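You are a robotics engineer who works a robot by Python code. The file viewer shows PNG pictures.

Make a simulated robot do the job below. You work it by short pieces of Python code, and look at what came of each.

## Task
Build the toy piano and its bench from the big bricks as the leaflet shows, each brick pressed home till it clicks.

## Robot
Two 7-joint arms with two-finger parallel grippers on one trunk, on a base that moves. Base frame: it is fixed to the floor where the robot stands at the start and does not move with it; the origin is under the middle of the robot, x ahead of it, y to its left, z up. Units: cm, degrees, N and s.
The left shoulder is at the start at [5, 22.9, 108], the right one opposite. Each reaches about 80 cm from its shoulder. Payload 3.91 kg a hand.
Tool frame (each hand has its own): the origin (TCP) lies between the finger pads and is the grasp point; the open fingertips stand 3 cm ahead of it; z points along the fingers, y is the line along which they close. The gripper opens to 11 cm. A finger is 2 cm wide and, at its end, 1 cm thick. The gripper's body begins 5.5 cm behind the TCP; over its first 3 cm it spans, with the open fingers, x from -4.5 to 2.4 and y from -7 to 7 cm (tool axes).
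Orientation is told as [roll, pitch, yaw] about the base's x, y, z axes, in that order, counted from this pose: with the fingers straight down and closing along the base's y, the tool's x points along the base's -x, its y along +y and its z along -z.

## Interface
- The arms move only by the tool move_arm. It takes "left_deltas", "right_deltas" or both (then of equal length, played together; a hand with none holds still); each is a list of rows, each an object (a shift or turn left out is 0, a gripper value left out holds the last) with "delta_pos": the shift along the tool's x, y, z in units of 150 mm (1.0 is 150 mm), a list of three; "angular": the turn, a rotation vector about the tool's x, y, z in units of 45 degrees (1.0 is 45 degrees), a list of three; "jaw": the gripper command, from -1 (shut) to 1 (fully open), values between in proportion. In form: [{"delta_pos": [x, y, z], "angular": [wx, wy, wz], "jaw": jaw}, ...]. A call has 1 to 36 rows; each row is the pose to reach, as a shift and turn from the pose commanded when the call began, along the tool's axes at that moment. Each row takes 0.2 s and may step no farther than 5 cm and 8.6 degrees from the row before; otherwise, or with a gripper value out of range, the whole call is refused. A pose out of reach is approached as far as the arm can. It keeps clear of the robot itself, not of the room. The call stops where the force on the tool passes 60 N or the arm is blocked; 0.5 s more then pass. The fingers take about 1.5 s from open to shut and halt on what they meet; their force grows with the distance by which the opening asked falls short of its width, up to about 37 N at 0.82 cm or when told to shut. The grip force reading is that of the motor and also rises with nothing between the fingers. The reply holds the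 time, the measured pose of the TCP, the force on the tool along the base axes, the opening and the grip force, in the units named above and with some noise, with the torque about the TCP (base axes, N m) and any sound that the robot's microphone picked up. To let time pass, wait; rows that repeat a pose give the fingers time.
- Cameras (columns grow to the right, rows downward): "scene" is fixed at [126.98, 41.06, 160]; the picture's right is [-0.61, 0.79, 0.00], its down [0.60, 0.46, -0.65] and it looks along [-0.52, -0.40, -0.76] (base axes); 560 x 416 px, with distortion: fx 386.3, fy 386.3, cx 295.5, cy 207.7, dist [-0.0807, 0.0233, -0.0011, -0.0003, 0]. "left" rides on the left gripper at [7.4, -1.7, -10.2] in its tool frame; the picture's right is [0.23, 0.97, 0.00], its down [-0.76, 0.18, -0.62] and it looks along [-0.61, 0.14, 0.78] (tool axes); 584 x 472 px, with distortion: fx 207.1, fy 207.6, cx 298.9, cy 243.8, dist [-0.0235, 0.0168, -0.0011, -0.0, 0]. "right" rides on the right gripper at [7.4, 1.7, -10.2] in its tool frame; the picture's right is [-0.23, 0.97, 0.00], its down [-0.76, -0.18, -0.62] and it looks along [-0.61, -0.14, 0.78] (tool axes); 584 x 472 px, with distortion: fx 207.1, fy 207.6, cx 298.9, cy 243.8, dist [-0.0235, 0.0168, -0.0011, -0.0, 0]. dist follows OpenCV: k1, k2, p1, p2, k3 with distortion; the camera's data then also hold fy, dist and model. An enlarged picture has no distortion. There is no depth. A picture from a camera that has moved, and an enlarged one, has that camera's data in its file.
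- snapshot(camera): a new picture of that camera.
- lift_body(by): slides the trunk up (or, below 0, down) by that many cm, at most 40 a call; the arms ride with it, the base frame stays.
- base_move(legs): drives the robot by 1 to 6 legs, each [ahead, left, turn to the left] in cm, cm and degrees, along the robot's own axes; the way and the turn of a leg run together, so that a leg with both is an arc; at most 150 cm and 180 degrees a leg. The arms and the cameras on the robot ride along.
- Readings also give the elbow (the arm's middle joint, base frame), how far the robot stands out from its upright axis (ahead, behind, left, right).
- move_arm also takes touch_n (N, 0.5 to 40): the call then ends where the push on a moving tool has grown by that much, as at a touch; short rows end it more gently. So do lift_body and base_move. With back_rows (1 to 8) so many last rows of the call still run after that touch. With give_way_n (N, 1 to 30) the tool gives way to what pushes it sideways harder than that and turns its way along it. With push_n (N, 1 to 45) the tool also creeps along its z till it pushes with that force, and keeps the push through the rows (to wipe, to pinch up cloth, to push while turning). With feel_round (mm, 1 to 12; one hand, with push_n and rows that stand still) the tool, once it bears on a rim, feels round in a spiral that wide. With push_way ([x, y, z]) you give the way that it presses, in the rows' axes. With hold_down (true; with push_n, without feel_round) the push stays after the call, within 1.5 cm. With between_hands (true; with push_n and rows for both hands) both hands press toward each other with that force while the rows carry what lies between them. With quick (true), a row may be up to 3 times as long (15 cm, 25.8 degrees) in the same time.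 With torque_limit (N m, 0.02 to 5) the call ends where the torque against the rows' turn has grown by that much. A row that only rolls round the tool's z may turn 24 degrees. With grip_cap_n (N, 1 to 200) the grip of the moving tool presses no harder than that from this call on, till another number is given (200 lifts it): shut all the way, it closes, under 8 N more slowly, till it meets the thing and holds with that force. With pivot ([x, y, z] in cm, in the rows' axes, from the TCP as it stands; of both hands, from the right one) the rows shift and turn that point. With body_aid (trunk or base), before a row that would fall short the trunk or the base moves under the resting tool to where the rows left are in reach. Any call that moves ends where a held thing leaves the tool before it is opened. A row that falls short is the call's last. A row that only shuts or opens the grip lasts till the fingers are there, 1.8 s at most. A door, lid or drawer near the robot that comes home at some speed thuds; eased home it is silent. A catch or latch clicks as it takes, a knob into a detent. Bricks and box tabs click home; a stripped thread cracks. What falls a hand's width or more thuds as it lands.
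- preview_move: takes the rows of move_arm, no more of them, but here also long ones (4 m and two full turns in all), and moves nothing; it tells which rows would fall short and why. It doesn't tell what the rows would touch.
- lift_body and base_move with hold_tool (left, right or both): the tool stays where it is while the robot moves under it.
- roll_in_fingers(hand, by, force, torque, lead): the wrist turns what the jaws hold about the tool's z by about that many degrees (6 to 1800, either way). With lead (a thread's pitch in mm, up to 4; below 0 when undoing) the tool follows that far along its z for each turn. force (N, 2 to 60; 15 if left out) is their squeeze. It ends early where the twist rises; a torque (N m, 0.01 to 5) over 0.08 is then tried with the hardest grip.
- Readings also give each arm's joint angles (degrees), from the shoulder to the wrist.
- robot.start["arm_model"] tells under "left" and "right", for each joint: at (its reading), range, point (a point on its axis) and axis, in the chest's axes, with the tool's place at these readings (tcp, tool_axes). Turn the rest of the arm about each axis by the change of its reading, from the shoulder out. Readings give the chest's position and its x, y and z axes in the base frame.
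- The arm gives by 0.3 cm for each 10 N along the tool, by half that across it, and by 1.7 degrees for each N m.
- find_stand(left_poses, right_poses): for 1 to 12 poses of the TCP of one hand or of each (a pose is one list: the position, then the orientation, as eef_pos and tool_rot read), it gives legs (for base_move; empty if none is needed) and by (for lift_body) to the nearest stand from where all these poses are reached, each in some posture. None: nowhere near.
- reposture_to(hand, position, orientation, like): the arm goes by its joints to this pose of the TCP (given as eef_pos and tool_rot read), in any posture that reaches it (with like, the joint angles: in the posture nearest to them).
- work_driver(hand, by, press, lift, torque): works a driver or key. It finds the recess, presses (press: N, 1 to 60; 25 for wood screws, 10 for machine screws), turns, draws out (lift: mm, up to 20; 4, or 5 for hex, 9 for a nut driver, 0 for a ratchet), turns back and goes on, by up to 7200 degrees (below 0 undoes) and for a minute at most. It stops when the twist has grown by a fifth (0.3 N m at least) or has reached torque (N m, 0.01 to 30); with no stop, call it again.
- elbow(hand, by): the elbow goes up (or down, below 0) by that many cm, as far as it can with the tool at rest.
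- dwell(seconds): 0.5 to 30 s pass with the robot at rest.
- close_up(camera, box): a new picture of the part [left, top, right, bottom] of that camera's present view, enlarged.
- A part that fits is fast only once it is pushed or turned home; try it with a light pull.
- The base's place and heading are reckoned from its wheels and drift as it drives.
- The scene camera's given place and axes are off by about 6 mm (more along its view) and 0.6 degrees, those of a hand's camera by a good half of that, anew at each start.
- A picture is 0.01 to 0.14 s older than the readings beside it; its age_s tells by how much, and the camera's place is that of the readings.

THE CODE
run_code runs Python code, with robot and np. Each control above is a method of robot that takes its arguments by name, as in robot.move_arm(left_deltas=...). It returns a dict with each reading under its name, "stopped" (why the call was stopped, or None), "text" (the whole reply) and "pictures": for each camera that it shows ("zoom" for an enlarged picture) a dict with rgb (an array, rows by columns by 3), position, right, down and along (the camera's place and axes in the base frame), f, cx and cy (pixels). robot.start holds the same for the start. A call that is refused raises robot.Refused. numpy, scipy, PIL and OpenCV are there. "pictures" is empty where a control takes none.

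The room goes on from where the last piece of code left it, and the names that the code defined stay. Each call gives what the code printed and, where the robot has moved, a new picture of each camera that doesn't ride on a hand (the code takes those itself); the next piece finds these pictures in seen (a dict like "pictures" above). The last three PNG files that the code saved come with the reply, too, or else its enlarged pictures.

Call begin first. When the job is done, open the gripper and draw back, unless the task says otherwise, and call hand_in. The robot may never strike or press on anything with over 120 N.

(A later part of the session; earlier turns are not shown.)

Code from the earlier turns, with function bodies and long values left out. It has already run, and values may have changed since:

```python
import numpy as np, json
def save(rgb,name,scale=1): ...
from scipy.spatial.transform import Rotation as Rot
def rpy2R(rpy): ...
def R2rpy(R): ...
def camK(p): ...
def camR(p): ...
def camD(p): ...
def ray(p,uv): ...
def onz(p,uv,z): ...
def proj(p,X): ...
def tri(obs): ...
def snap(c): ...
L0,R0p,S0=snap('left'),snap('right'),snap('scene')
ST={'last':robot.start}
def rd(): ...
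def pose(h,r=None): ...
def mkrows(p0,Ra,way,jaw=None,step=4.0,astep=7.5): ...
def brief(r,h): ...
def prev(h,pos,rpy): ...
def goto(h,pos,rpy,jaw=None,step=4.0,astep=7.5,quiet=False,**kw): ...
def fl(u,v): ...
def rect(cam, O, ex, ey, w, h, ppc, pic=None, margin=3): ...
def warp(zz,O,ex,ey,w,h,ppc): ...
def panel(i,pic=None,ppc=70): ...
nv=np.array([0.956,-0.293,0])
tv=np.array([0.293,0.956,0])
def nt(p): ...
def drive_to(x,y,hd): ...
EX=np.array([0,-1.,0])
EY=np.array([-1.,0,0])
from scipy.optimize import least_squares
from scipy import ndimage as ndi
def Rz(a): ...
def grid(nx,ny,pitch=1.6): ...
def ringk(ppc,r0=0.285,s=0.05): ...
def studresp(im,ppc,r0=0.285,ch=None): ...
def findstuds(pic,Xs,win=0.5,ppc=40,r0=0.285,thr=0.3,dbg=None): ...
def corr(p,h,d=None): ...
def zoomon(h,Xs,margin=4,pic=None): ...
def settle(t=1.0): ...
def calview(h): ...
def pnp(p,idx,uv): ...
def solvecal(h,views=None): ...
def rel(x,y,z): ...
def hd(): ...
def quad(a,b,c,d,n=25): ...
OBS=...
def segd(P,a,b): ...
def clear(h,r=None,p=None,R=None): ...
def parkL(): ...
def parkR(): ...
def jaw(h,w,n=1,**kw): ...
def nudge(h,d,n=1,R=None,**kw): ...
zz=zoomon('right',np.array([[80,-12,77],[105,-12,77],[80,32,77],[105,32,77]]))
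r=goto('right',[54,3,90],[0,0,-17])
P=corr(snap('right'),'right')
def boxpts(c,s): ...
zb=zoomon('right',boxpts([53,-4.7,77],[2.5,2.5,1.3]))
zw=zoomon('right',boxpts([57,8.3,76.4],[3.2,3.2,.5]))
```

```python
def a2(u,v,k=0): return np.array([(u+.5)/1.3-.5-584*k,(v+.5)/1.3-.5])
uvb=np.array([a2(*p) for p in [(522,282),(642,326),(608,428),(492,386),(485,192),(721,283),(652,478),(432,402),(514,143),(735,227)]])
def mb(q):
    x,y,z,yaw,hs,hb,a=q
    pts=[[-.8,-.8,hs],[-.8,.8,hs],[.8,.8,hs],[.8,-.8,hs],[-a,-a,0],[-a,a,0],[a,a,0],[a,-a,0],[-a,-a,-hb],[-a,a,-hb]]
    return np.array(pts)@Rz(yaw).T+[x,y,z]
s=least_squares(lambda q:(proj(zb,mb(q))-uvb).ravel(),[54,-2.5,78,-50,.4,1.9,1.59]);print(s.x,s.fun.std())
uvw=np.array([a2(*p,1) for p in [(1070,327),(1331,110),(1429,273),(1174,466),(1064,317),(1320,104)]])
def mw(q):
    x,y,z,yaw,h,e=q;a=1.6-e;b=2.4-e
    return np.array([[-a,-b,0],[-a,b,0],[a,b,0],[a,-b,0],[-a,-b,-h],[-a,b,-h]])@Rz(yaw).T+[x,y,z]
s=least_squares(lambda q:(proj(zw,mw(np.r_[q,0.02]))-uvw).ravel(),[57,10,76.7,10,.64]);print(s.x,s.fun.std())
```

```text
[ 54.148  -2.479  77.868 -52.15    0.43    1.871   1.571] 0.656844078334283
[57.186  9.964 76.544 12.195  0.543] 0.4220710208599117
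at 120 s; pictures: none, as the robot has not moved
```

```python
ZT=75.9;HS=0.45;HP=0.64;HB=1.92
def locate(pic,loc,c0,ztop,rng=2.0,yaw0=0,yawrng=90,ppc=30,thr=0.3,dbg=None,freez=False):
    loc=np.array(loc,float);ext=np.linalg.norm(loc[:,:2],axis=1).max()+rng+1
    O=np.array([c0[0]+ext,c0[1]+ext,ztop]);im=warp(pic,O,EX,EY,2*ext,2*ext,ppc);Rs=ndi.gaussian_filter(np.clip(studresp(im,ppc),0,1)**2,1.2)
    n=int(rng*ppc);c=int(ext*ppc);best=(-1,)
    for yaw in np.arange(yaw0-yawrng,yaw0+yawrng+.1,1.0):
        Q=loc@Rz(yaw).T;acc=0
        for X in Q:
            u=c-int(round(X[1]*ppc));v=c-int(round(X[0]*ppc));acc=acc+Rs[v-n:v+n+1,u-n:u+n+1]
        j,i=np.unravel_index(acc.argmax(),acc.shape)
        if acc[j,i]>best[0]: best=(acc[j,i],yaw,O+EX*(c-n+i+.5)/ppc+EY*(c-n+j+.5)/ppc)
    return refine(pic,loc,best[2],best[1],thr=thr,dbg=dbg,freez=freez)
def refine(pic,loc,c,yaw,win=0.22,thr=0.3,dbg=None,freez=False):
    loc=np.array(loc,float);c=np.array(c,float);f=[]
    for zl in np.unique(loc[:,2].round(2)):
        ii=np.where(abs(loc[:,2]-zl)<.02)[0]
        f+=[(ii[k],X,s) for k,X,s in findstuds(pic,loc[ii]@Rz(yaw).T+c,win=win,ppc=60,thr=thr,dbg=dbg)]
    idx=[k for k,_,_ in f];Xf=np.array([X for _,X,_ in f]);o=np.array(pic['position'])
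    def res(q):
        X=loc[idx]@Rz(q[2]).T+[q[0],q[1],c[2]+q[3]];Y=o+(Xf-o)*((X[:,2]-o[2])/(Xf[:,2]-o[2]))[:,None]
        return np.r_[(X-Y)[:,:2].ravel(),q[3]*(0.002 if freez else 30),(q[2]-yaw)*1e-4]
    s=least_squares(res,[c[0],c[1],yaw,0],loss='soft_l1',f_scale=0.015)
    return dict(c=np.array([s.x[0],s.x[1],c[2]+s.x[3]]),yaw=s.x[2],n=len(idx),rms=round(float(s.fun[:-2].std()),3),score=round(float(np.mean([x for _,_,x in f])),2))
print(locate(zb,grid(2,2),[54,-2.5],ZT+HB+HS,yaw0=-45,yawrng=45),locate(zb,grid(2,2),[54,-2.5],ZT+HB+HS,yaw0=-45,yawrng=45,freez=True))
goto('right',[52,0,110],[0,0,-17],quiet=True)
goto('right',rel(28,-22,114),[0,0,hd()]);goto('left',rel(28,22,114),[0,0,hd()])
def drive_nt(n,t,h): p=n*nv+t*tv;return drive_to(p[0],p[1],h)
r=drive_nt(4,34,-17)
r=drive_nt(4,-78,-17)
```

```text
{'c': array([54.129, -2.522, 78.27 ]), 'yaw': np.float64(-52.157399725867215), 'n': 4, 'rms': 0.005, 'score': 0.77} {'c': array([54.09 , -2.466, 78.4  ]), 'yaw': np.float64(-52.15389556117655), 'n': 4, 'rms': 0.0, 'score': 0.77}
right t 122.5 pos [51.47, -3.67, 114.01] rot [0.3, 0.1, -16.8] F [0.2, -0.4, 0.8] T [0.06, 0.01, 0.01] w 11.02 gf 0.1 stop None
    ["right joints allow a turn about the tool's z of: [290.0, -70.0]"]
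left t 123.6 pos [64.42, 38.42, 113.94] rot [0.1, 0.0, -17.0] F [0.1, 0.2, -0.2] T [-0.01, 0.0, 0.05] w 10.99 gf 0.1 stop None
    ["left joints allow a turn about the tool's z of: [70.0, -290.0]"]
base [14.26, 31.34, -17.1] None t 125.4 out [32.7, 29.5, 55.3, 55.6]
base [-17.48, -76.01, -17.0] None t 135.3 out [32.7, 29.5, 55.2, 55.6]
at 135 s; pictures: scene
```

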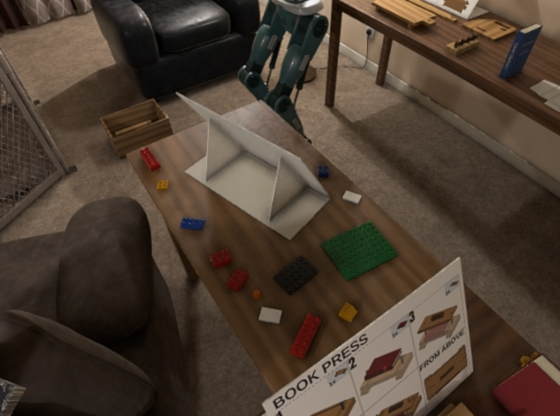

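```python
r=drive_nt(25,-78,-17);settle()
PL=corr(snap('left'),'left');PR=corr(snap('right'),'right')
save(PL['rgb'][::-1,::-1],'l.png',2);save(PR['rgb'][::-1,::-1],'r.png',2)
```

```text
base [1.2, -81.79, -17.1] None t 137.1 out [32.7, 29.5, 55.3, 55.6]
at 138 s; pictures: scene, l.png, r.png
```

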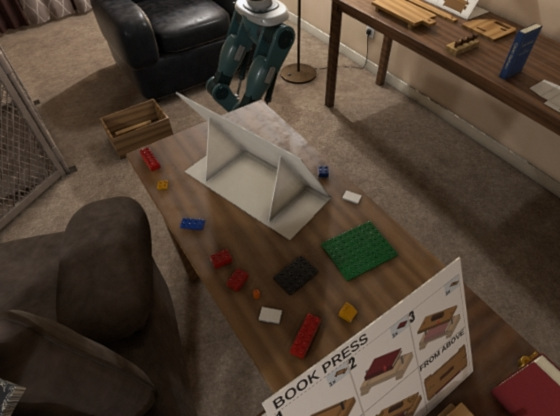

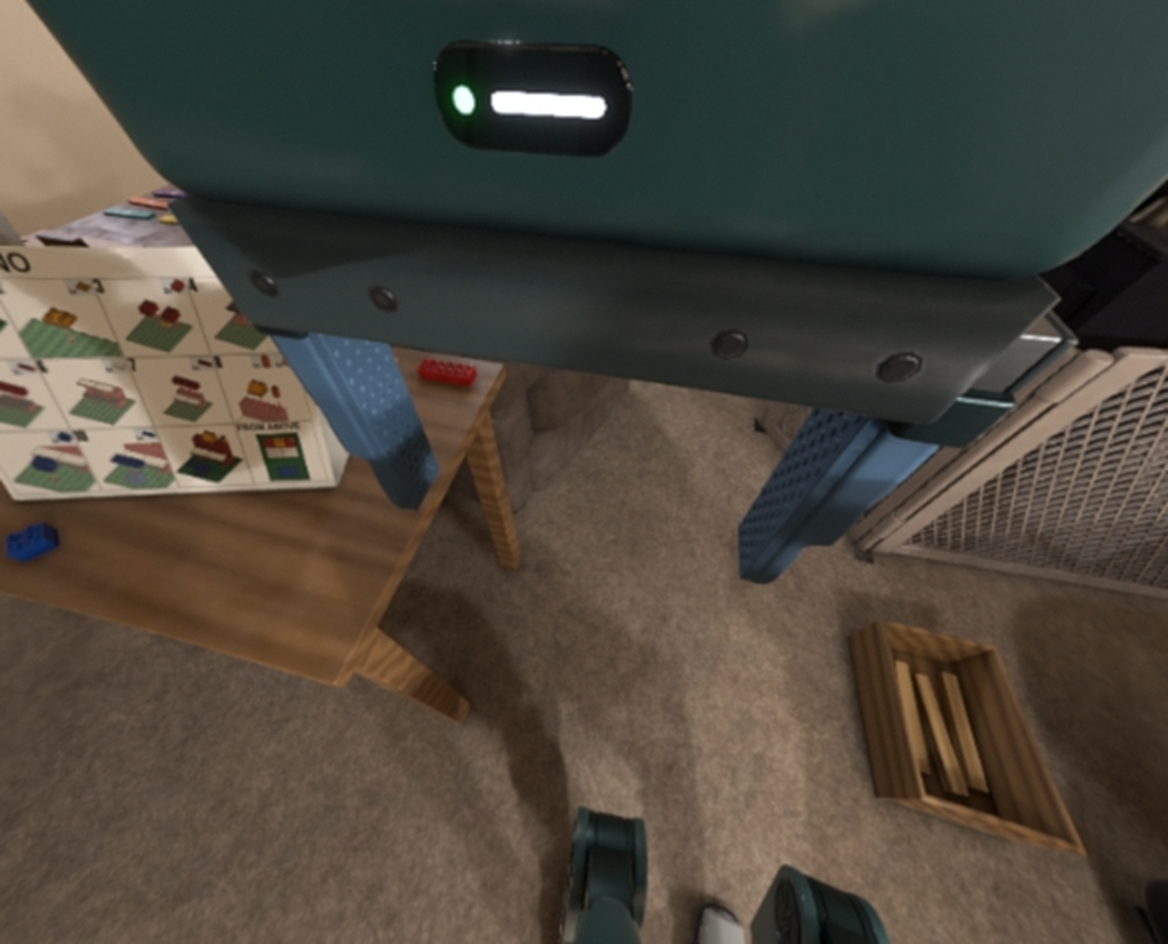

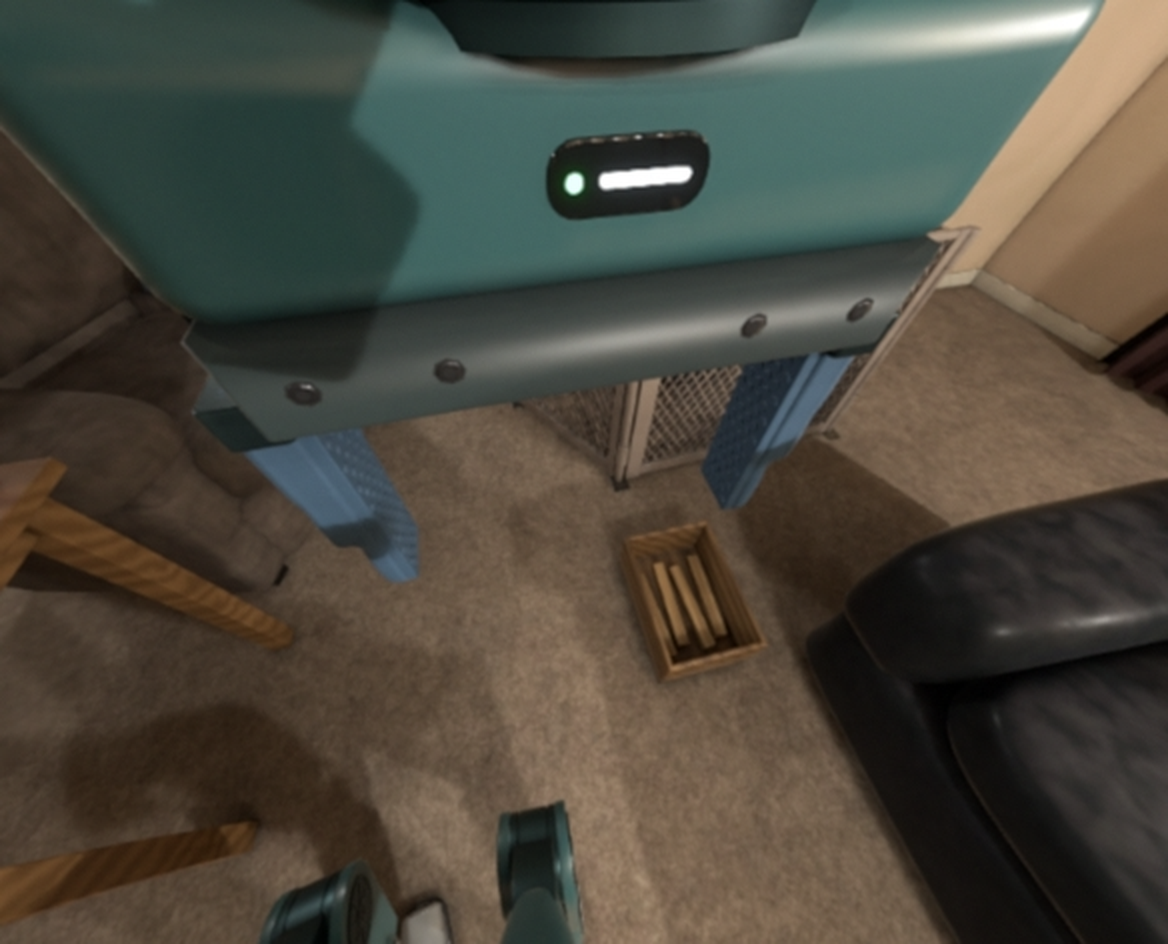

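```python
for k,p,uv,h in [('cornerN',PL,(340,686),76),('cornerF',PL,(505,365),76),('legN',PL,(462,714),0),('legF',PL,(512,566),0),('leafBR',PL,(336,487),76),('red',PL,(448,368),78),('blue',PL,(32,540),77.5),('crate',PL,(878,797),0),('crate2',PL,(850,635),0),('sofa',PR,(280,575),0),('legF',PR,(283,638),0),('cornerF',PR,(52,458),76)]:
    X=onz(p,fl(*uv),h);print(k,X.round(1),nt(X))
r=drive_nt(72,-75,73);settle()
PL=corr(snap('left'),'left');PR=corr(snap('right'),'right')
save(PL['rgb'][::-1,::-1],'l.png',2);save(PR['rgb'][::-1,::-1],'r.png',2)
```

```text
cornerN [ 36.7 -45.1  76. ] [ 48.3 -32.4]
cornerF [ 86.5 -60.7  76. ] [100.5 -32.7]
legN [ 43.2 -41.5   0. ] [ 53.4 -27. ]
legF [ 82.4 -53.7   0. ] [ 94.5 -27.2]
leafBR [ 61.8 -37.8  76. ] [ 70.2 -18. ]
red [ 83.9 -51.3  78. ] [ 95.3 -24.5]
blue [55.5 -4.2 77.5] [54.3 12.3]
crate [  20.4 -138.8    0. ] [  60.2 -126.7]
crate2 [  54.8 -150.1    0. ] [  96.4 -127.4]
sofa [104.1 -55.    0. ] [115.6 -22.1]
legF [ 83.6 -53.3  -0. ] [ 95.5 -26.4]
cornerF [ 86.  -60.7  76. ] [100.  -32.8]
base [46.18, -92.85, 74.6] None t 144.7 out [32.7, 29.5, 55.3, 55.6]
at 146 s; pictures: scene, l.png, r.png
```

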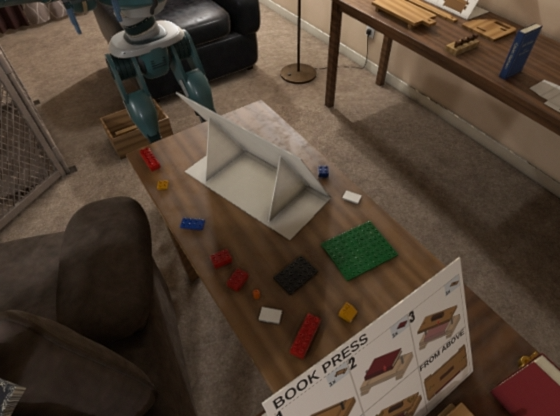

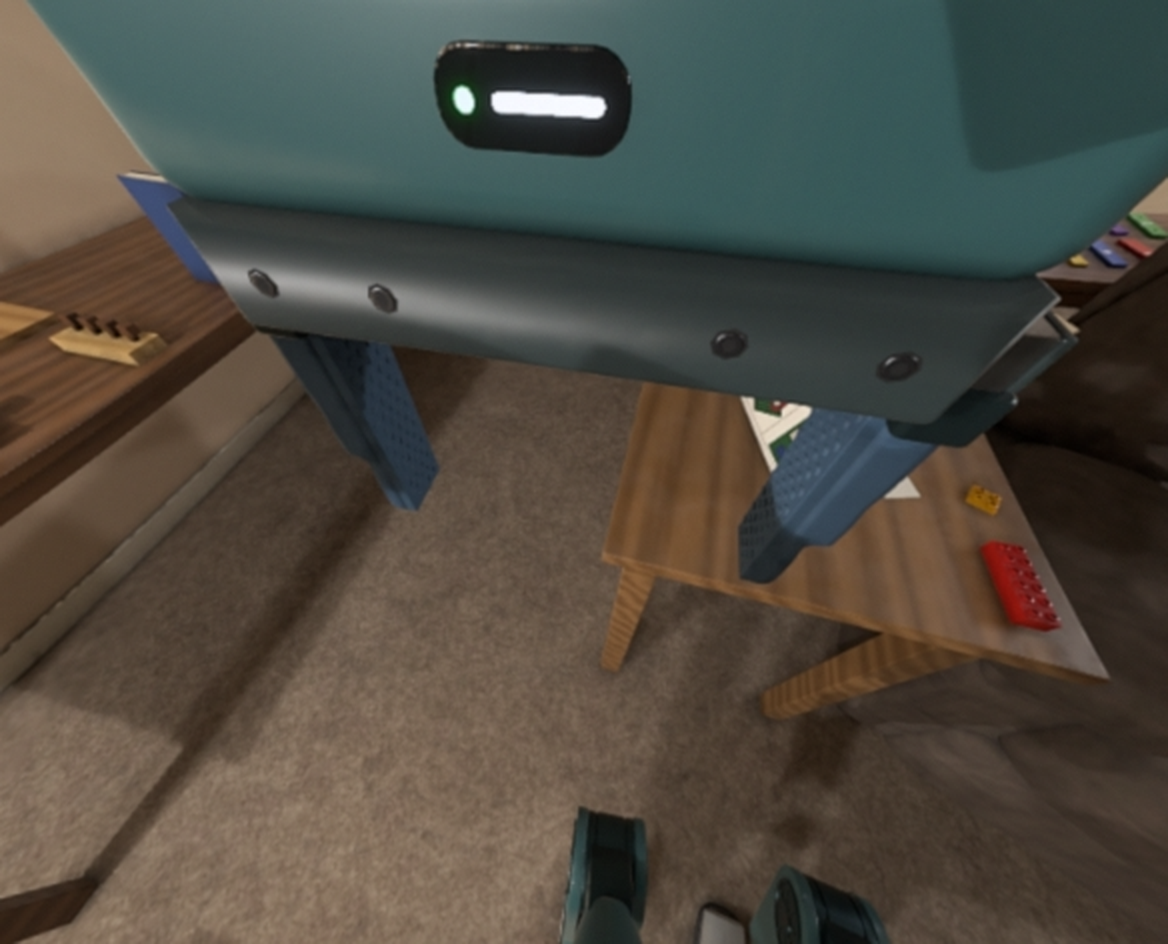

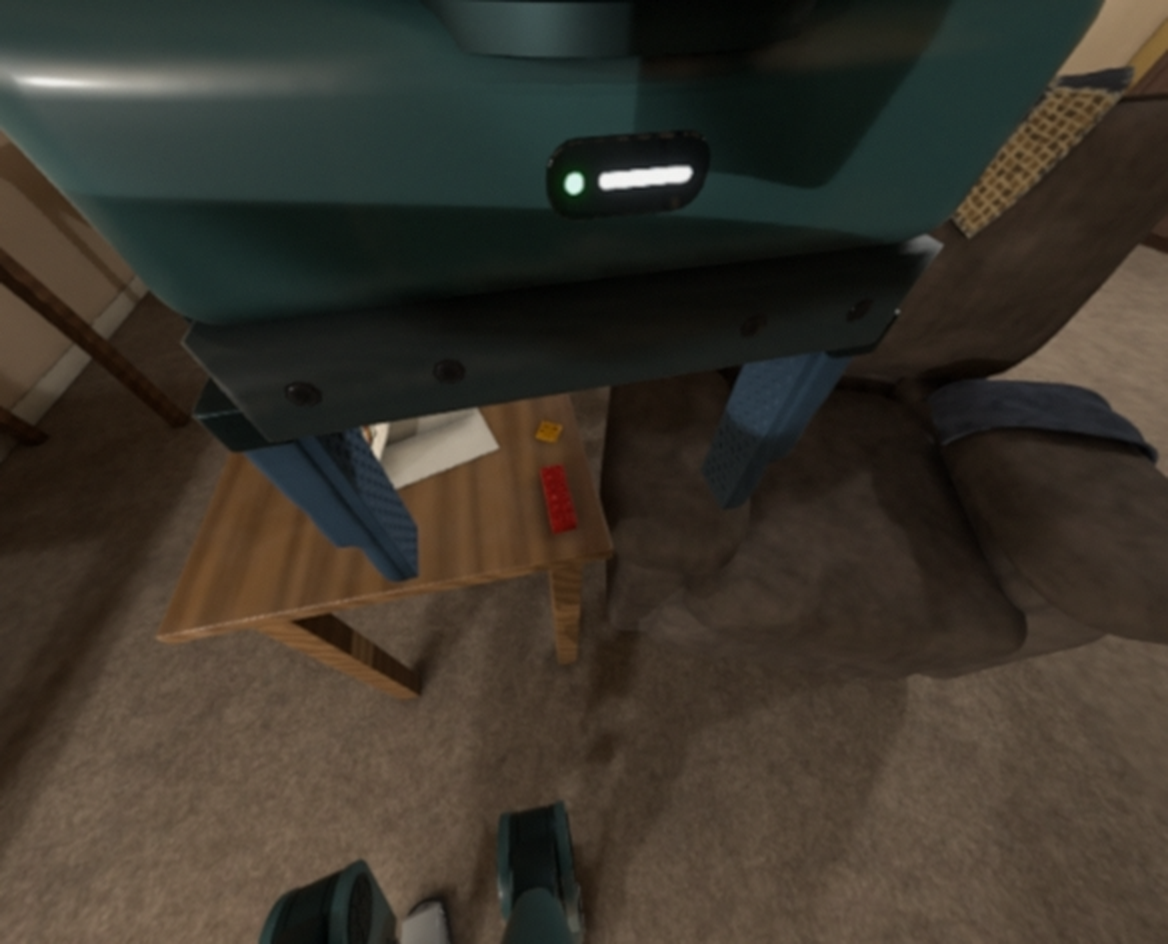

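```python
def torel(X):
    bx,by,h_=ST['last']['robot x, y, heading'];return (Rz(-h_)@(np.array(X)-[bx,by,0])).round(1)
for a,b in [((643,820),(361,861)),((787,868),(502,815))]:
    X,e=tri([(PL,fl(*a)),(PR,fl(*b))]);print(torel(X),e)
for k,p,uv,h in [('cornerN',PL,(603,553),76),('cornerF',PL,(1108,678),76),('cornerN',PR,(158,636),76),('cornerF',PR,(612,547),76),('standbackR',PR,(499,448),76),('leafBR',PR,(395,489),76),('red',PR,(558,497),78),('yel',PR,(549,431),76.8)]:
    X=onz(p,fl(*uv),h);print(k,X.round(1),nt(X))
for p in ([92.7,-20,79.5,0,0,73],[88.5,-38.5,79.5,0,0,73]):
    print(robot.find_stand(right_poses=[p])['text'])
```

```text
[19.3  9.7 45.3] [0.16, 0.16]
[19.3 -9.7 45.2] [0.04, 0.04]
cornerN [ 36.8 -44.8  76. ] [ 48.3 -32. ]
cornerF [ 86.8 -60.1  76. ] [100.6 -32. ]
cornerN [ 37.2 -45.   76. ] [ 48.7 -32.1]
cornerF [ 87.2 -60.3  76. ] [101.  -32.1]
standbackR [ 80.9 -38.4  76. ] [ 88.6 -13. ]
leafBR [ 65.2 -38.2  76. ] [ 73.6 -17.4]
red [ 84.1 -51.6  78. ] [ 95.5 -24.7]
yel [ 88.8 -39.7  76.8] [ 96.5 -11.9]
legs: [[15.0, -15.0, 0.0], [0.0, 0.0, 60.0]]
by: 0.0
legs: [[15.0, 0.0, 0.0]]
by: 0.0
at 146 s; pictures: scene
```

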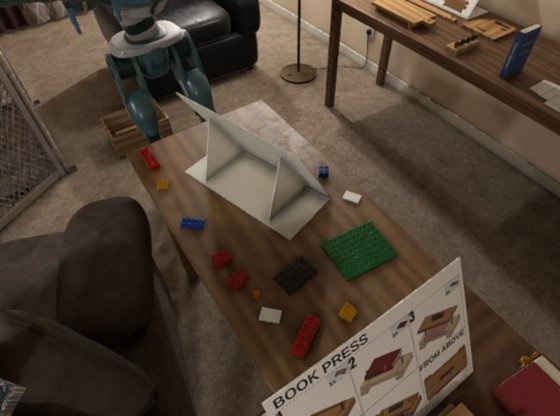

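```python
OBS0={k:v.copy() for k,v in OBS.items()}
OBS['piano']=OBS0['piano']+[1.2,-0.2,0]
r=drive_nt(78,-60,73);settle()
goto('right',rel(22,-34,114),[0,0,hd()])
print(prev('left',[84,-51.5,90],[0,0,70]))
r=goto('left',[78,-56,112],[0,0,73]);print(clear('left'),r['left_elbow'])
r=goto('left',[83,-53,98],[0,0,73]);print(clear('left'),r['left_elbow']);settle()
P=corr(snap('left'),'left');save(P['rgb'][::-1,::-1],'l.png',2)
zz=zoomon('left',boxpts([84,-51.6,77.5],[6,6,1]))
e=locate(zz,grid(6,2),[84,-51.6],ZT+HB+HS,yaw0=73,dbg='a.png');print(e)
```

```text
base [56.44, -79.66, 73.2] None t 147.8 out [32.7, 29.5, 55.3, 55.6]
right t 150.0 pos [94.18, -66.95, 113.98] rot [-0.1, 0.1, 73.1] F [0.1, -0.2, -0.2] T [0.02, -0.04, -0.03] w 11.02 gf 0.2 stop None
    ['right hand out of reach, approached as far as the arm can: row 4 (row 4: joint 6 at its end (1 is at the shoulder); short by 1.9 cm and 0.0 degrees)', "right joints allow a turn about the tool's z of: [290.0, -50.0]"]
every row is in reach
left t 152.4 pos [77.9, -56.18, 111.92] rot [0.1, -0.3, 72.8] F [0.5, 0.2, 0.4] T [0.01, 0.01, -0.03] w 10.99 gf 0.0 stop None
    ["left joints allow a turn about the tool's z of: [90.0, -180.0]"]
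{'piano': ('f1', 17.4), 'book': ('upper', 88.8)} [50.37, -44.92, 132.43]
left t 153.7 pos [83.12, -52.76, 98.06] rot [-0.2, 0.5, 73.3] F [0.4, -0.6, -0.4] T [0.03, -0.02, 0.03] w 10.99 gf 0.0 stop None
    ["left joints allow a turn about the tool's z of: [80.0, -140.0]"]
{'piano': ('body', 8.9), 'book': ('body', 83.9)} [54.84, -44.53, 124.71]
{'c': array([ 84.522, -50.641,  78.27 ]), 'yaw': np.float64(72.81137174373639), 'n': 12, 'rms': 0.006, 'score': 0.74}
at 155 s; pictures: scene, l.png, a.png
```

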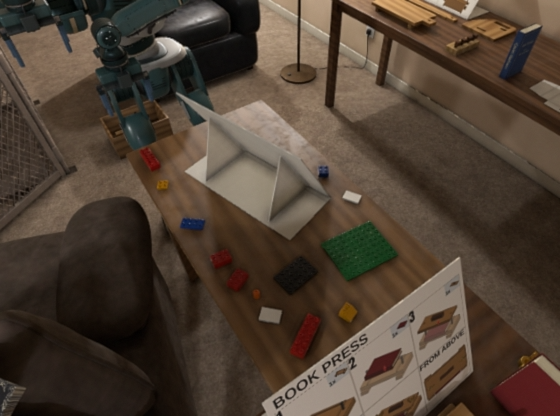

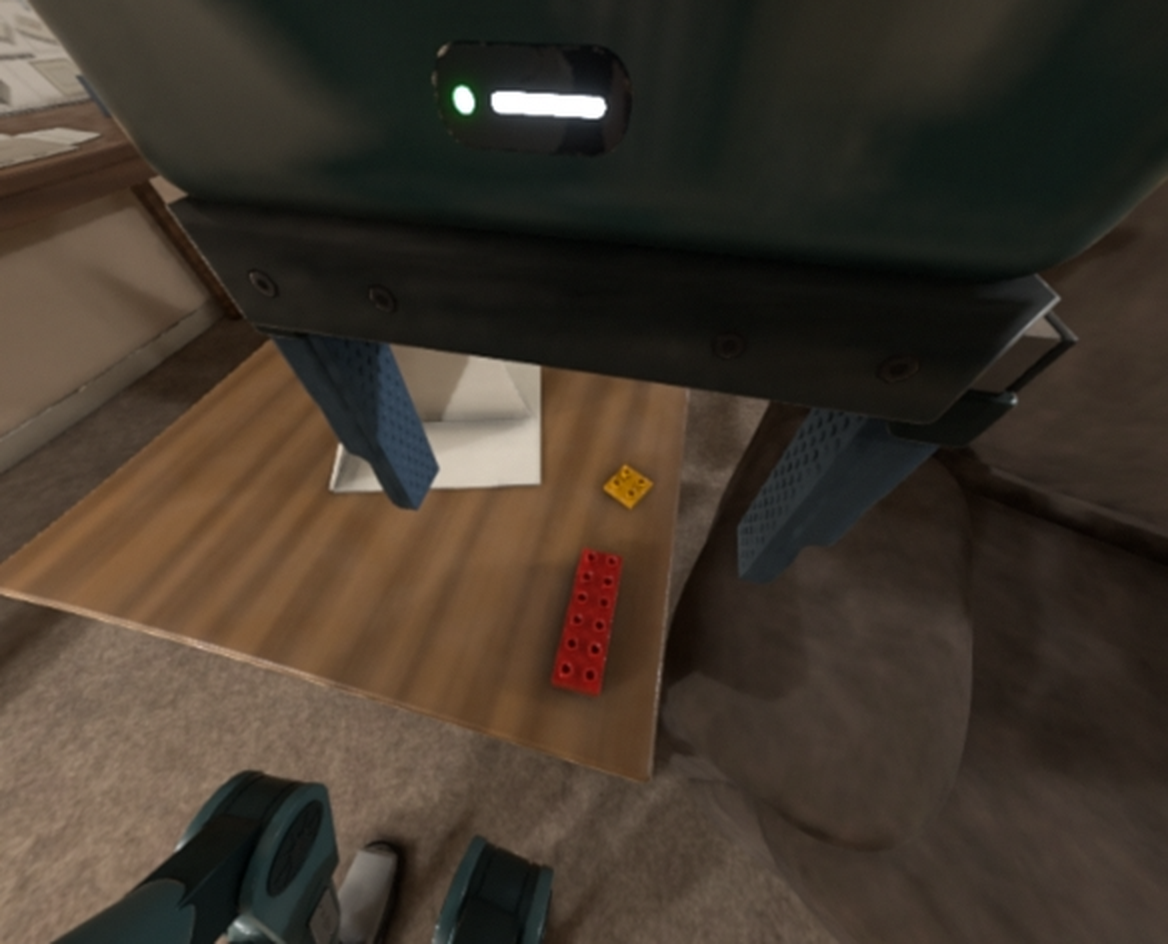

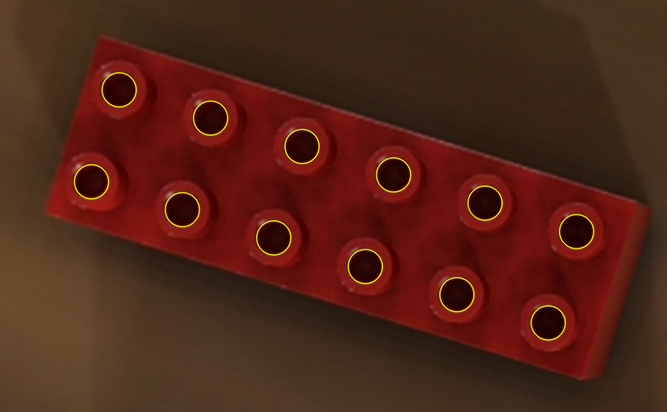

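```python
ZTIP=79.1  # tool height with fingertips on the table
def fine(h,pos,rpy,tol=0.04,atol=0.15,it=4,**kw):
    R=rpy2R(rpy) if np.ndim(rpy)==1 else rpy
    for i in range(it):
        p,Ra=pose(h,settle(0.6));a=np.degrees(np.linalg.norm(Rot.from_matrix(Ra.T@R).as_rotvec()))
        if np.linalg.norm(p-pos)<tol and a<atol: break
        r=goto(h,pos,R,quiet=True,step=1.0,astep=4,**kw)
        if r['stopped']: print(r['stopped']);break
    else: settle(0.6)
    return ST['last']
def look(h,loc,c,yaw,ztop,rng=1.2,yawrng=10,dbg='a.png',freez=False,thr=0.3):
    loc=np.array(loc);Xs=loc@Rz(yaw).T+[c[0],c[1],ztop]
    zz=zoomon(h,np.vstack([Xs+[a,b,0] for a in(-1.6,1.6) for b in(-1.6,1.6)]))
    ST['zz']=zz
    return locate(zz,loc,c,ztop,rng=rng,yaw0=yaw,yawrng=yawrng,dbg=dbg,freez=freez,thr=thr)
jaw('left',6.5)
r=goto('left',[e['c'][0],e['c'][1],85],[0,0,e['yaw']],step=2);print(clear('left'));settle()
e=look('left',grid(6,2),e['c'],e['yaw'],ZT+HB+HS,freez=True);print(e)
r=fine('left',[e['c'][0],e['c'][1],82.5],[0,0,e['yaw']],tol=.08,atol=.3)
r=goto('left',[e['c'][0],e['c'][1],79.8],[0,0,e['yaw']],step=0.5,touch_n=4);r=settle();brief(r,'left');print(clear('left'))
e=look('left',grid(6,2),e['c'],e['yaw'],ZT+HB+HS,freez=True);print(e)
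save(ST['zz']['rgb'][::-1,::-1],'l.png',1.5)
```

```text
left t 157.4 pos [84.61, -50.87, 85.03] rot [0.3, 0.2, 72.9] F [-0.4, 0.3, -0.1] T [-0.02, 0.03, 0.0] w 6.49 gf 0.0 stop None
    ["left joints allow a turn about the tool's z of: [80.0, -260.0]"]
{'piano': ('fore', 6.7), 'book': ('body', 79.9)}
{'c': array([ 84.402, -50.657,  78.245]), 'yaw': np.float64(72.90990889875354), 'n': 12, 'rms': 0.004, 'score': 0.73}
left t 165.7 pos [84.57, -50.71, 79.76] rot [-0.1, 0.1, 73.2] F [-0.3, 0.3, 0.1] T [-0.03, -0.03, 0.02] w 6.49 gf 0.1 stop None
    ["left joints allow a turn about the tool's z of: [70.0, -270.0]"]
left t 166.7 pos [84.58, -50.73, 79.79] rot [-0.2, 0.1, 73.2] F [0.6, 0.0, 0.3] T [0.0, 0.02, -0.02] w 6.49 gf 0.1 stop None
{'piano': ('fore', 5.9), 'book': ('body', 78.9)}
{'c': array([ 84.372, -50.721,  78.325]), 'yaw': np.float64(72.69772621194221), 'n': 12, 'rms': 0.01, 'score': 0.73}
at 167 s; pictures: scene, a.png, l.png
```

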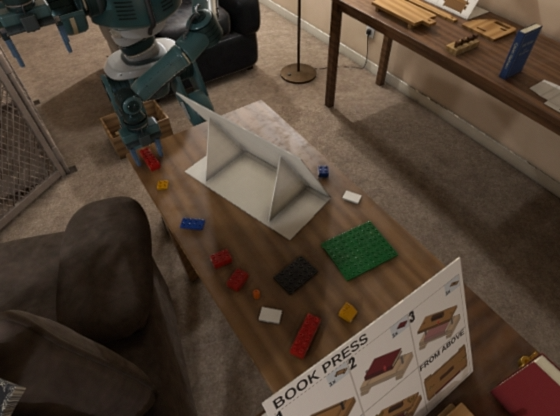

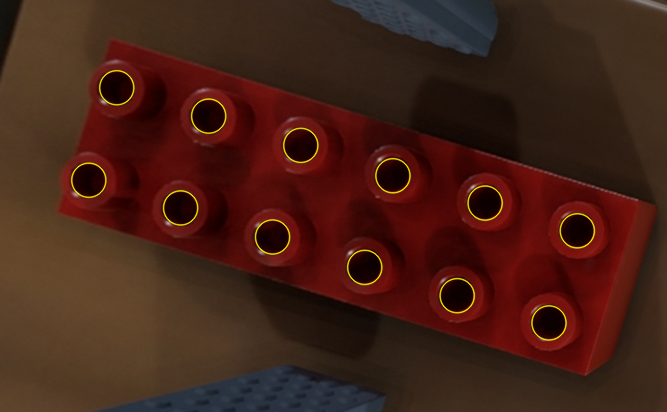

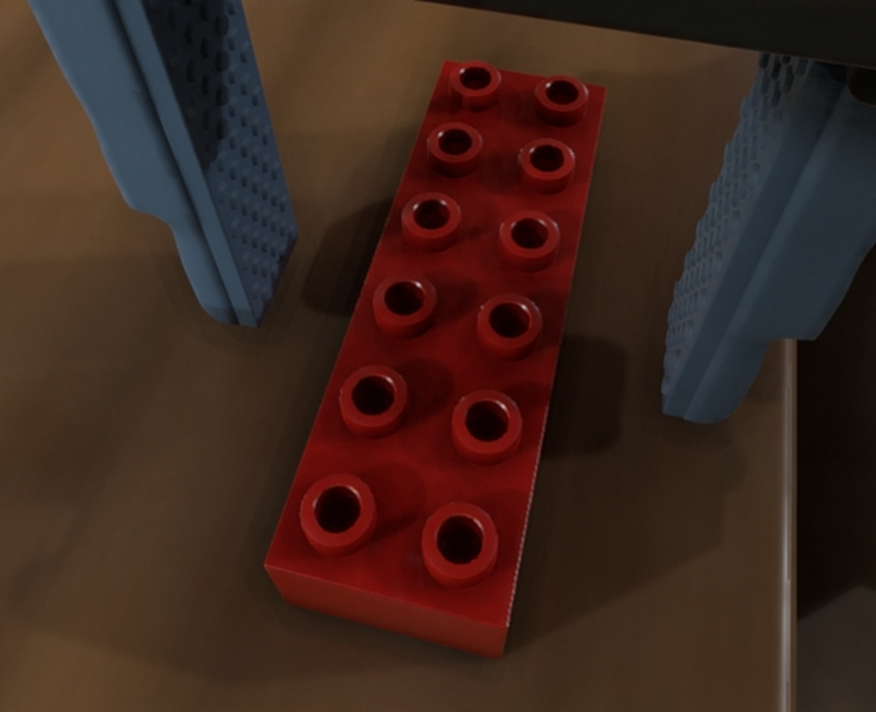

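```python
def inhand(h,loc,dz,yawoff=0,dbg='a.png',freez=True,thr=0.3):
    # dz: stud top relative to TCP height; returns world estimate and the offset in level tool axes
    p,R=pose(h);yaw=R2rpy(R)[2]
    e=look(h,loc,p[:2],yaw+yawoff,p[2]+dz,rng=0.7,yawrng=5,dbg=dbg,freez=freez,thr=thr)
    print(' in hand',(Rz(-yaw)@(e['c']-p)).round(3),'dyaw',round(e['yaw']-yaw-yawoff,2),e['n'],e['rms'],e['score']);return e
r=jaw('left',0,grip_cap_n=25);r=settle(.6);brief(r,'left')
inhand('left',grid(6,2),ZT+HB+HS-79.8)
r=nudge('left',[0,0,4],n=4);r=settle();brief(r,'left')
inhand('left',grid(6,2),ZT+HB+HS-79.8);save(ST['zz']['rgb'][::-1,::-1],'l.png',1.2)
r=goto('left',[80,-55,110],[0,0,73]);print(clear('left'))
r=goto('left',rel(26,24,113),[0,0,73]);print(clear('left'))
```

```text
left t 169.0 pos [84.58, -50.72, 79.79] rot [-0.2, 0.1, 73.2] F [0.4, 0.0, 0.3] T [-0.02, -0.02, -0.02] w 3.07 gf 21.7 stop None
 in hand [-0.069  0.211 -1.458] dyaw -0.35 12 0.013 0.71
left t 171.3 pos [84.5, -50.64, 83.76] rot [-0.2, 0.1, 73.2] F [-0.1, 0.3, 0.2] T [-0.03, 0.0, 0.02] w 3.07 gf 21.2 stop None
 in hand [ 0.047  0.069 -1.417] dyaw -0.43 12 0.015 0.72
left t 173.1 pos [79.92, -55.09, 110.24] rot [-0.2, 0.1, 73.3] F [0.4, 0.8, -0.1] T [0.01, -0.03, -0.01] w 3.07 gf 22.0 stop None
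    ["left joints allow a turn about the tool's z of: [90.0, -280.0]"]
{'piano': ('f1', 15.4), 'book': ('upper', 85.4)}
left t 175.6 pos [40.8, -47.38, 112.91] rot [0.2, -0.1, 73.1] F [0.7, 0.0, -0.8] T [-0.01, 0.0, -0.04] w 3.07 gf 21.4 stop None
    ["left joints allow a turn about the tool's z of: [70.0, -280.0]"]
{'piano': ('f2', 31.4), 'book': ('body', 93.1)}
at 176 s; pictures: scene, a.png, l.png
```

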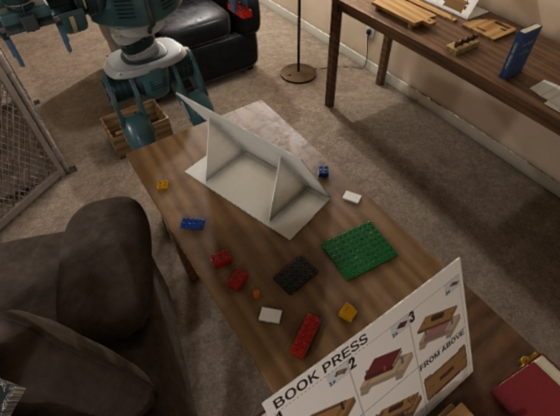

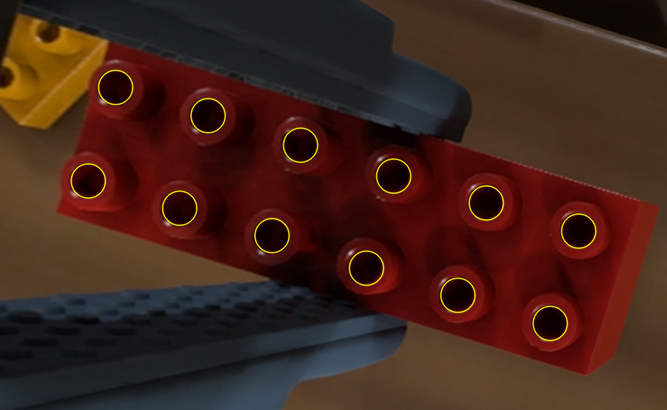

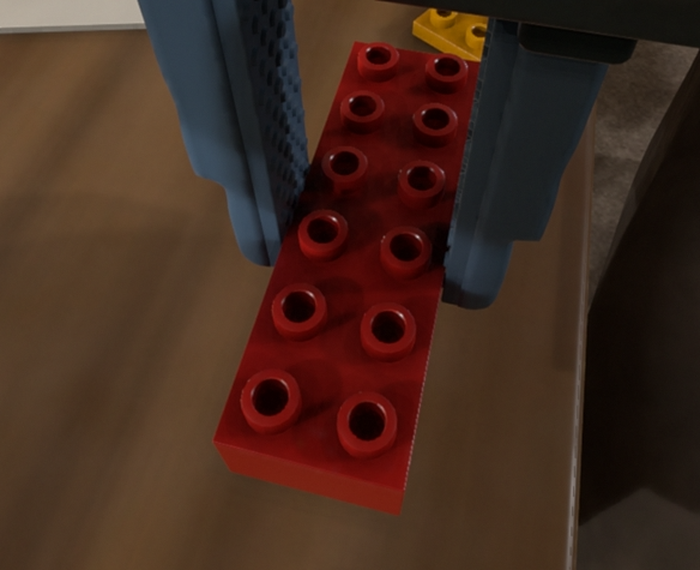

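```python
r=drive_nt(82,-60,113);settle()
print(prev('right',[94,-20,82],[0,0,73]))
r=goto('right',[92,-40,112],[0,0,85]);print(clear('right'),r['right_elbow'])
r=goto('right',[94,-26,102],[0,0,85]);print(clear('right'),r['right_elbow']);settle()
P=corr(snap('right'),'right');save(P['rgb'][::-1,::-1],'r.png',2)
zz=zoomon('right',boxpts([93.5,-20.5,76.5],[6,6,1]))
e=locate(zz,grid(4,2),[93.5,-20.5],ZT+HP+HS,yaw0=73,rng=3,dbg='a.png');print(e)
```

```text
base [61.51, -81.06, 112.3] None t 178.3 out [30.8, 29.5, 57.5, 60.1]
every row is in reach
right t 179.9 pos [82.6, -47.87, 113.84] rot [-0.2, 0.0, 111.2] F [0.8, -0.8, 0.2] T [0.01, 0.01, -0.02] w 11.02 gf 0.1 stop None
    ['right hand out of reach, approached as far as the arm can: row 1 (row 1: joint 6 at its end (1 is at the shoulder); short by 2.8 cm and 6.0 degrees)', "right joints allow a turn about the tool's z of: [290.0, -50.0]"]
{'piano': ('f1', 13.9), 'book': ('body', 78.8)} [108.71, -54.7, 118.97]
right t 182.4 pos [94.03, -26.03, 101.91] rot [0.0, 0.1, 84.9] F [-0.8, -0.2, 0.2] T [-0.01, -0.02, 0.0] w 11.02 gf 0.1 stop None
    ["right joints allow a turn about the tool's z of: [310.0, -20.0]"]
{'piano': ('f1', 9.7), 'book': ('body', 54.6)} [107.4, -52.77, 117.89]
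{'c': array([ 93.785, -20.832,  76.99 ]), 'yaw': np.float64(121.49912937415459), 'n': 8, 'rms': 0.004, 'score': 0.77}
at 183 s; pictures: scene, r.png, a.png
```

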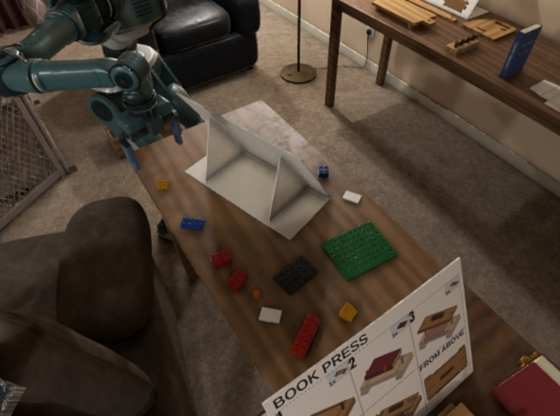

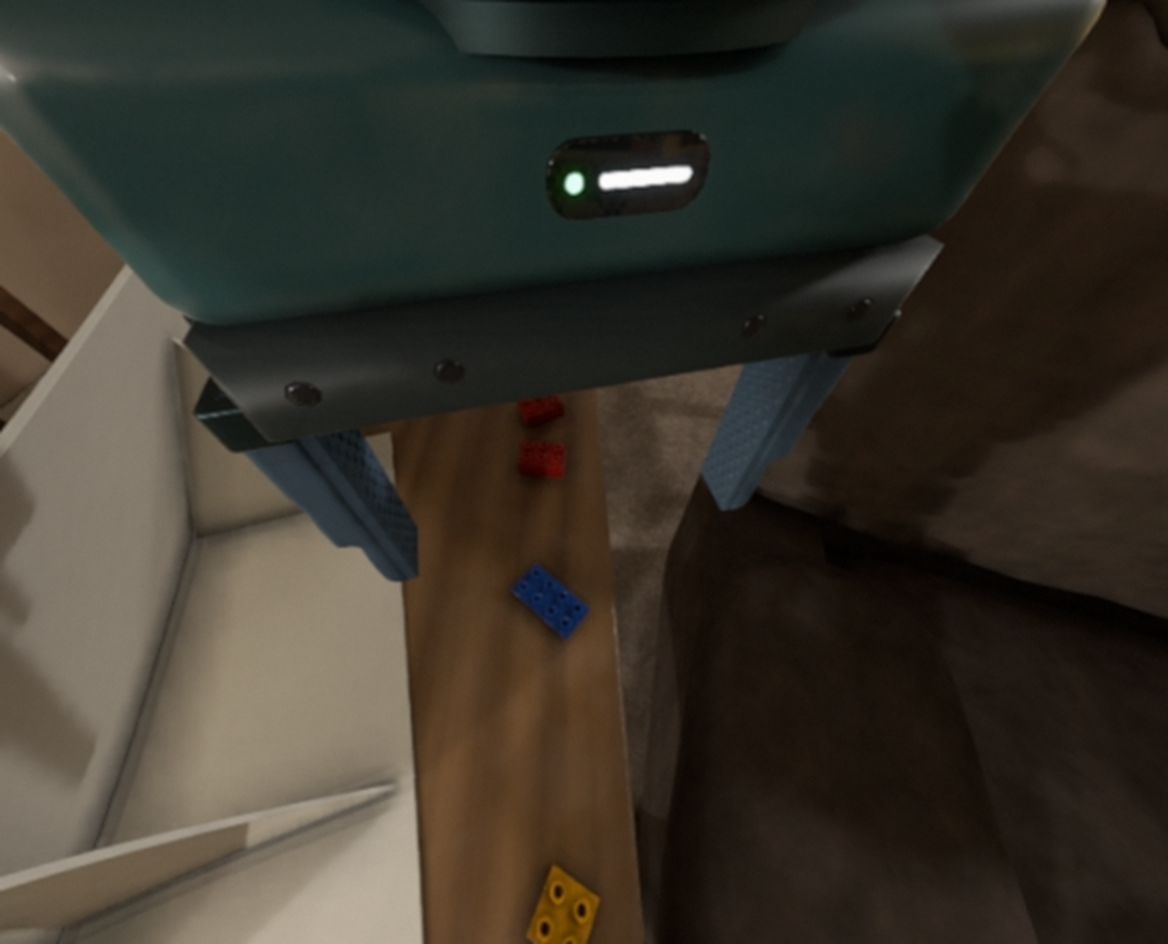

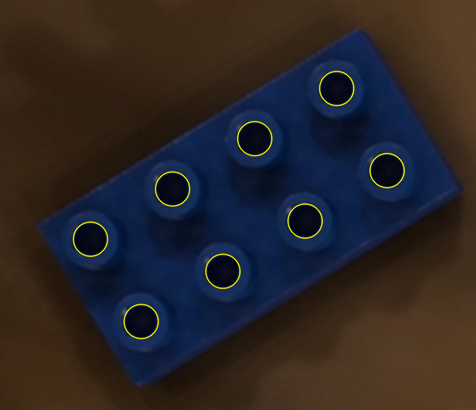

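```python
_goto=goto
def goto(h,pos,rpy,soft=False,**kw):
    r=_goto(h,pos,rpy,**kw)
    if not soft and ('out of reach' in r['text'] or (r['stopped'] and 'touch_n' not in kw)):
        brief(r,h);raise RuntimeError('move fell short')
    return r
for zc in (80,90,100): X=onz(S0,(152,403),zc);print(zc,X.round(0),nt(X))
jaw('right',6.0)
r=goto('right',[e['c'][0],e['c'][1],92],[0,0,e['yaw']],step=2);print(clear('right'),r['right_elbow'])
r=goto('right',[e['c'][0],e['c'][1],84],[0,0,e['yaw']],step=2);print(clear('right'),r['right_elbow']);settle()
e=look('right',grid(4,2),e['c'],e['yaw'],ZT+HP+HS,freez=True);print(e)
save(snap('right')['rgb'][::-1,::-1],'r.png',1.5)
```

```text
80 [129.   8.  80.] [121.3  45.2]
90 [129.  12.  90.] [119.8  49.1]
100 [129.  16. 100.] [118.3  53. ]
right t 185.8 pos [93.76, -22.59, 95.08] rot [0.0, 0.1, 110.1] F [0.5, 0.2, 0.4] T [0.03, 0.01, 0.01] w 5.99 gf 0.1 stop None
    ['right hand out of reach, approached as far as the arm can: row 5 (row 5: joint 7 at its end (1 is at the shoulder); short by 1.6 cm and 6.0 degrees)', "right joints allow a turn about the tool's z of: [340.0, 0.0]"]
right t 185.8 pos [93.76, -22.59, 95.08] rot [0.0, 0.1, 110.1] F [0.5, 0.2, 0.4] T [0.03, 0.01, 0.01] w 5.99 gf 0.1 stop None
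    ['right hand out of reach, approached as far as the arm can: row 5 (row 5: joint 7 at its end (1 is at the shoulder); short by 1.6 cm and 6.0 degrees)', "right joints allow a turn about the tool's z of: [340.0, 0.0]"]
Traceback (most recent call last):
  File "code31", line 10, in <module>
    r=goto('right',[e['c'][0],e['c'][1],92],[0,0,e['yaw']],step=2);print(clear('right'),r['right_elbow'])
  File "code31", line 6, in goto
    brief(r,h);raise RuntimeError('move fell short')
               ^^^^^^^^^^^^^^^^^^^^^^^^^^^^^^^^^^^^^
RuntimeError: move fell short
at 186 s; pictures: scene
```

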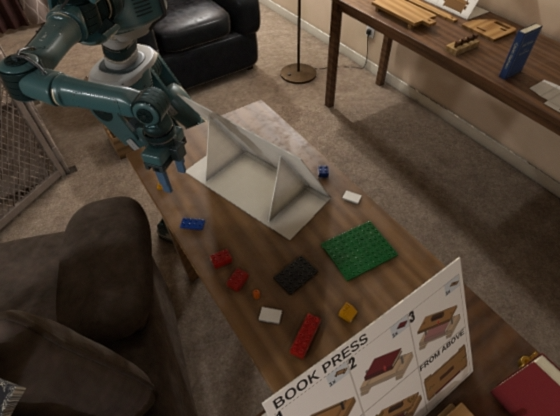

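```python
c=e['c'];yw=e['yaw']-180
goto('right',[c[0]+1,c[1]-2,101],[0,0,100],quiet=True)
goto('right',[c[0]+1,c[1]-2,101],[0,0,20],quiet=True);print(clear('right'))
goto('right',[c[0]+1,c[1]-2,101],[0,0,yw],quiet=True);print(clear('right'))
r=goto('right',[c[0],c[1],92],[0,0,yw],step=2);print(clear('right'),r['right_elbow'])
r=goto('right',[c[0],c[1],84],[0,0,yw],step=2);print(clear('right'),r['right_elbow']);settle()
e=look('right',grid(4,2),c,yw,ZT+HP+HS,freez=True);print(e)
save(snap('right')['rgb'][::-1,::-1],'r.png',1.5)
```

```text
{'piano': ('cam', 10.5), 'book': ('body', 48.8)}
{'piano': ('f2', 11.3), 'book': ('cam', 48.1)}
right t 193.3 pos [93.79, -20.82, 92.08] rot [0.0, 0.1, -58.3] F [-0.1, 0.1, 0.0] T [0.01, 0.01, 0.01] w 5.99 gf 0.0 stop None
    ["right joints allow a turn about the tool's z of: [170.0, -160.0]"]
{'piano': ('body', 9.3), 'book': ('cam', 45.4)} [104.46, -48.82, 115.82]
right t 194.8 pos [93.7, -20.81, 83.95] rot [-0.1, 0.0, -58.2] F [0.0, -0.2, 0.3] T [0.03, -0.03, 0.02] w 5.99 gf 0.1 stop None
    ["right joints allow a turn about the tool's z of: [180.0, -160.0]"]
{'piano': ('f2', 8.6), 'book': ('cam', 45.9)} [102.97, -46.88, 114.35]
{'c': array([ 93.824, -20.899,  76.988]), 'yaw': np.float64(-58.476368302727835), 'n': 8, 'rms': 0.001, 'score': 0.72}
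at 196 s; pictures: scene, a.png, r.png
```

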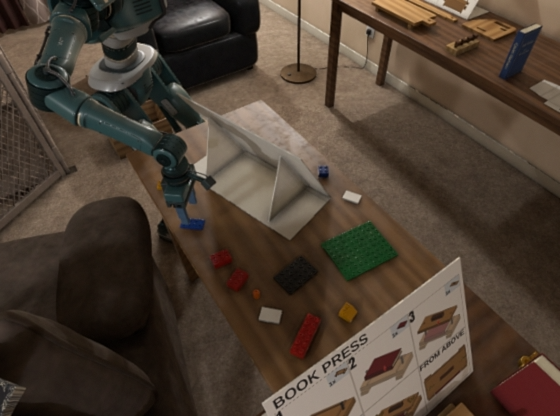

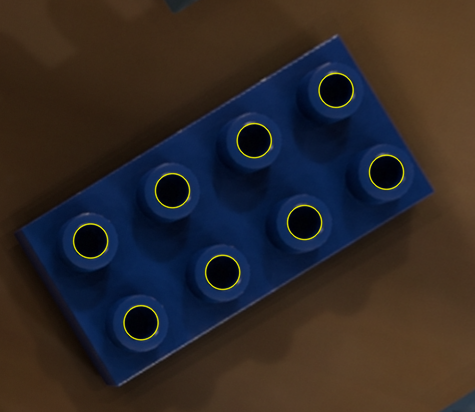

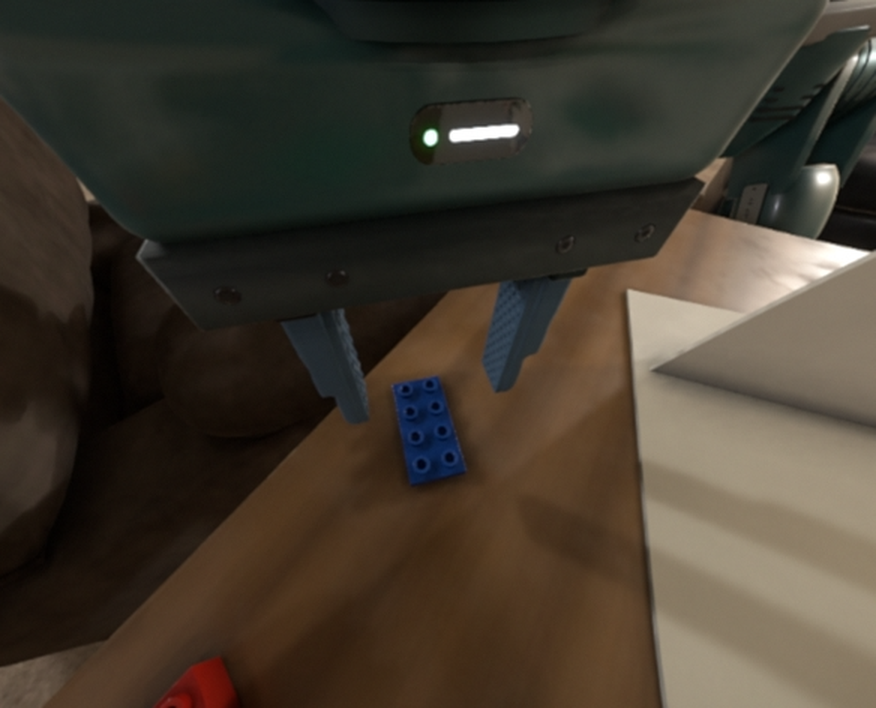

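```python
def grab(h,c,yaw,above,cap=25,touch=True):
    fine(h,[c[0],c[1],ZTIP+max(1.2,above+0.6)],[0,0,yaw],tol=.08,atol=.3,it=2)
    if touch:
        r=nudge(h,[0,0,-(max(1.2,above+0.6)+0.5)],n=14,touch_n=2.5);r=settle(.6);zt=r[h+'_eef_pos'][2]
        print('touch at',zt,'F',r[h+'_contact_force'],'stopped',bool(r['stopped']))
        Fz=max(0,r[h+'_contact_force'][2])
        nudge(h,[0,0,above+Fz*0.03]);
    else:
        zt=ZTIP;nudge(h,[0,0,ZTIP+above-pose(h)[0][2]],n=4,touch_n=4)
    r=settle(.6);brief(r,h)
    jaw(h,0,grip_cap_n=cap);r=settle(.6);brief(r,h);return r[h+'_eef_pos'][2]-zt
ab=grab('right',e['c'],e['yaw'],0.1);print(ab)
r=nudge('right',[0,0,4],n=4);r=settle();brief(r,'right')
inhand('right',grid(4,2),ZT+HP+HS-ZTIP-ab);save(ST['zz']['rgb'][::-1,::-1],'r.png',1.2)
```

```text
touch at 79.01 F [-0.1, 0.0, 0.3] stopped False
right t 205.0 pos [93.88, -20.88, 79.02] rot [0.0, 0.1, -58.4] F [0.0, 0.9, -0.4] T [0.01, 0.01, 0.01] w 5.99 gf 0.0 stop None
right t 207.2 pos [93.88, -20.88, 79.01] rot [0.0, 0.1, -58.4] F [0.5, -0.3, 0.7] T [-0.03, 0.02, 0.0] w 3.09 gf 21.9 stop None
0.0
right t 209.4 pos [93.92, -20.89, 83.03] rot [0.0, 0.1, -58.4] F [0.6, 0.9, -1.1] T [0.04, -0.01, 0.02] w 3.09 gf 21.4 stop None
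 in hand [-0.001 -0.084 -1.874] dyaw 0.29 8 0.016 0.7
at 209 s; pictures: scene, a.png, r.png
```

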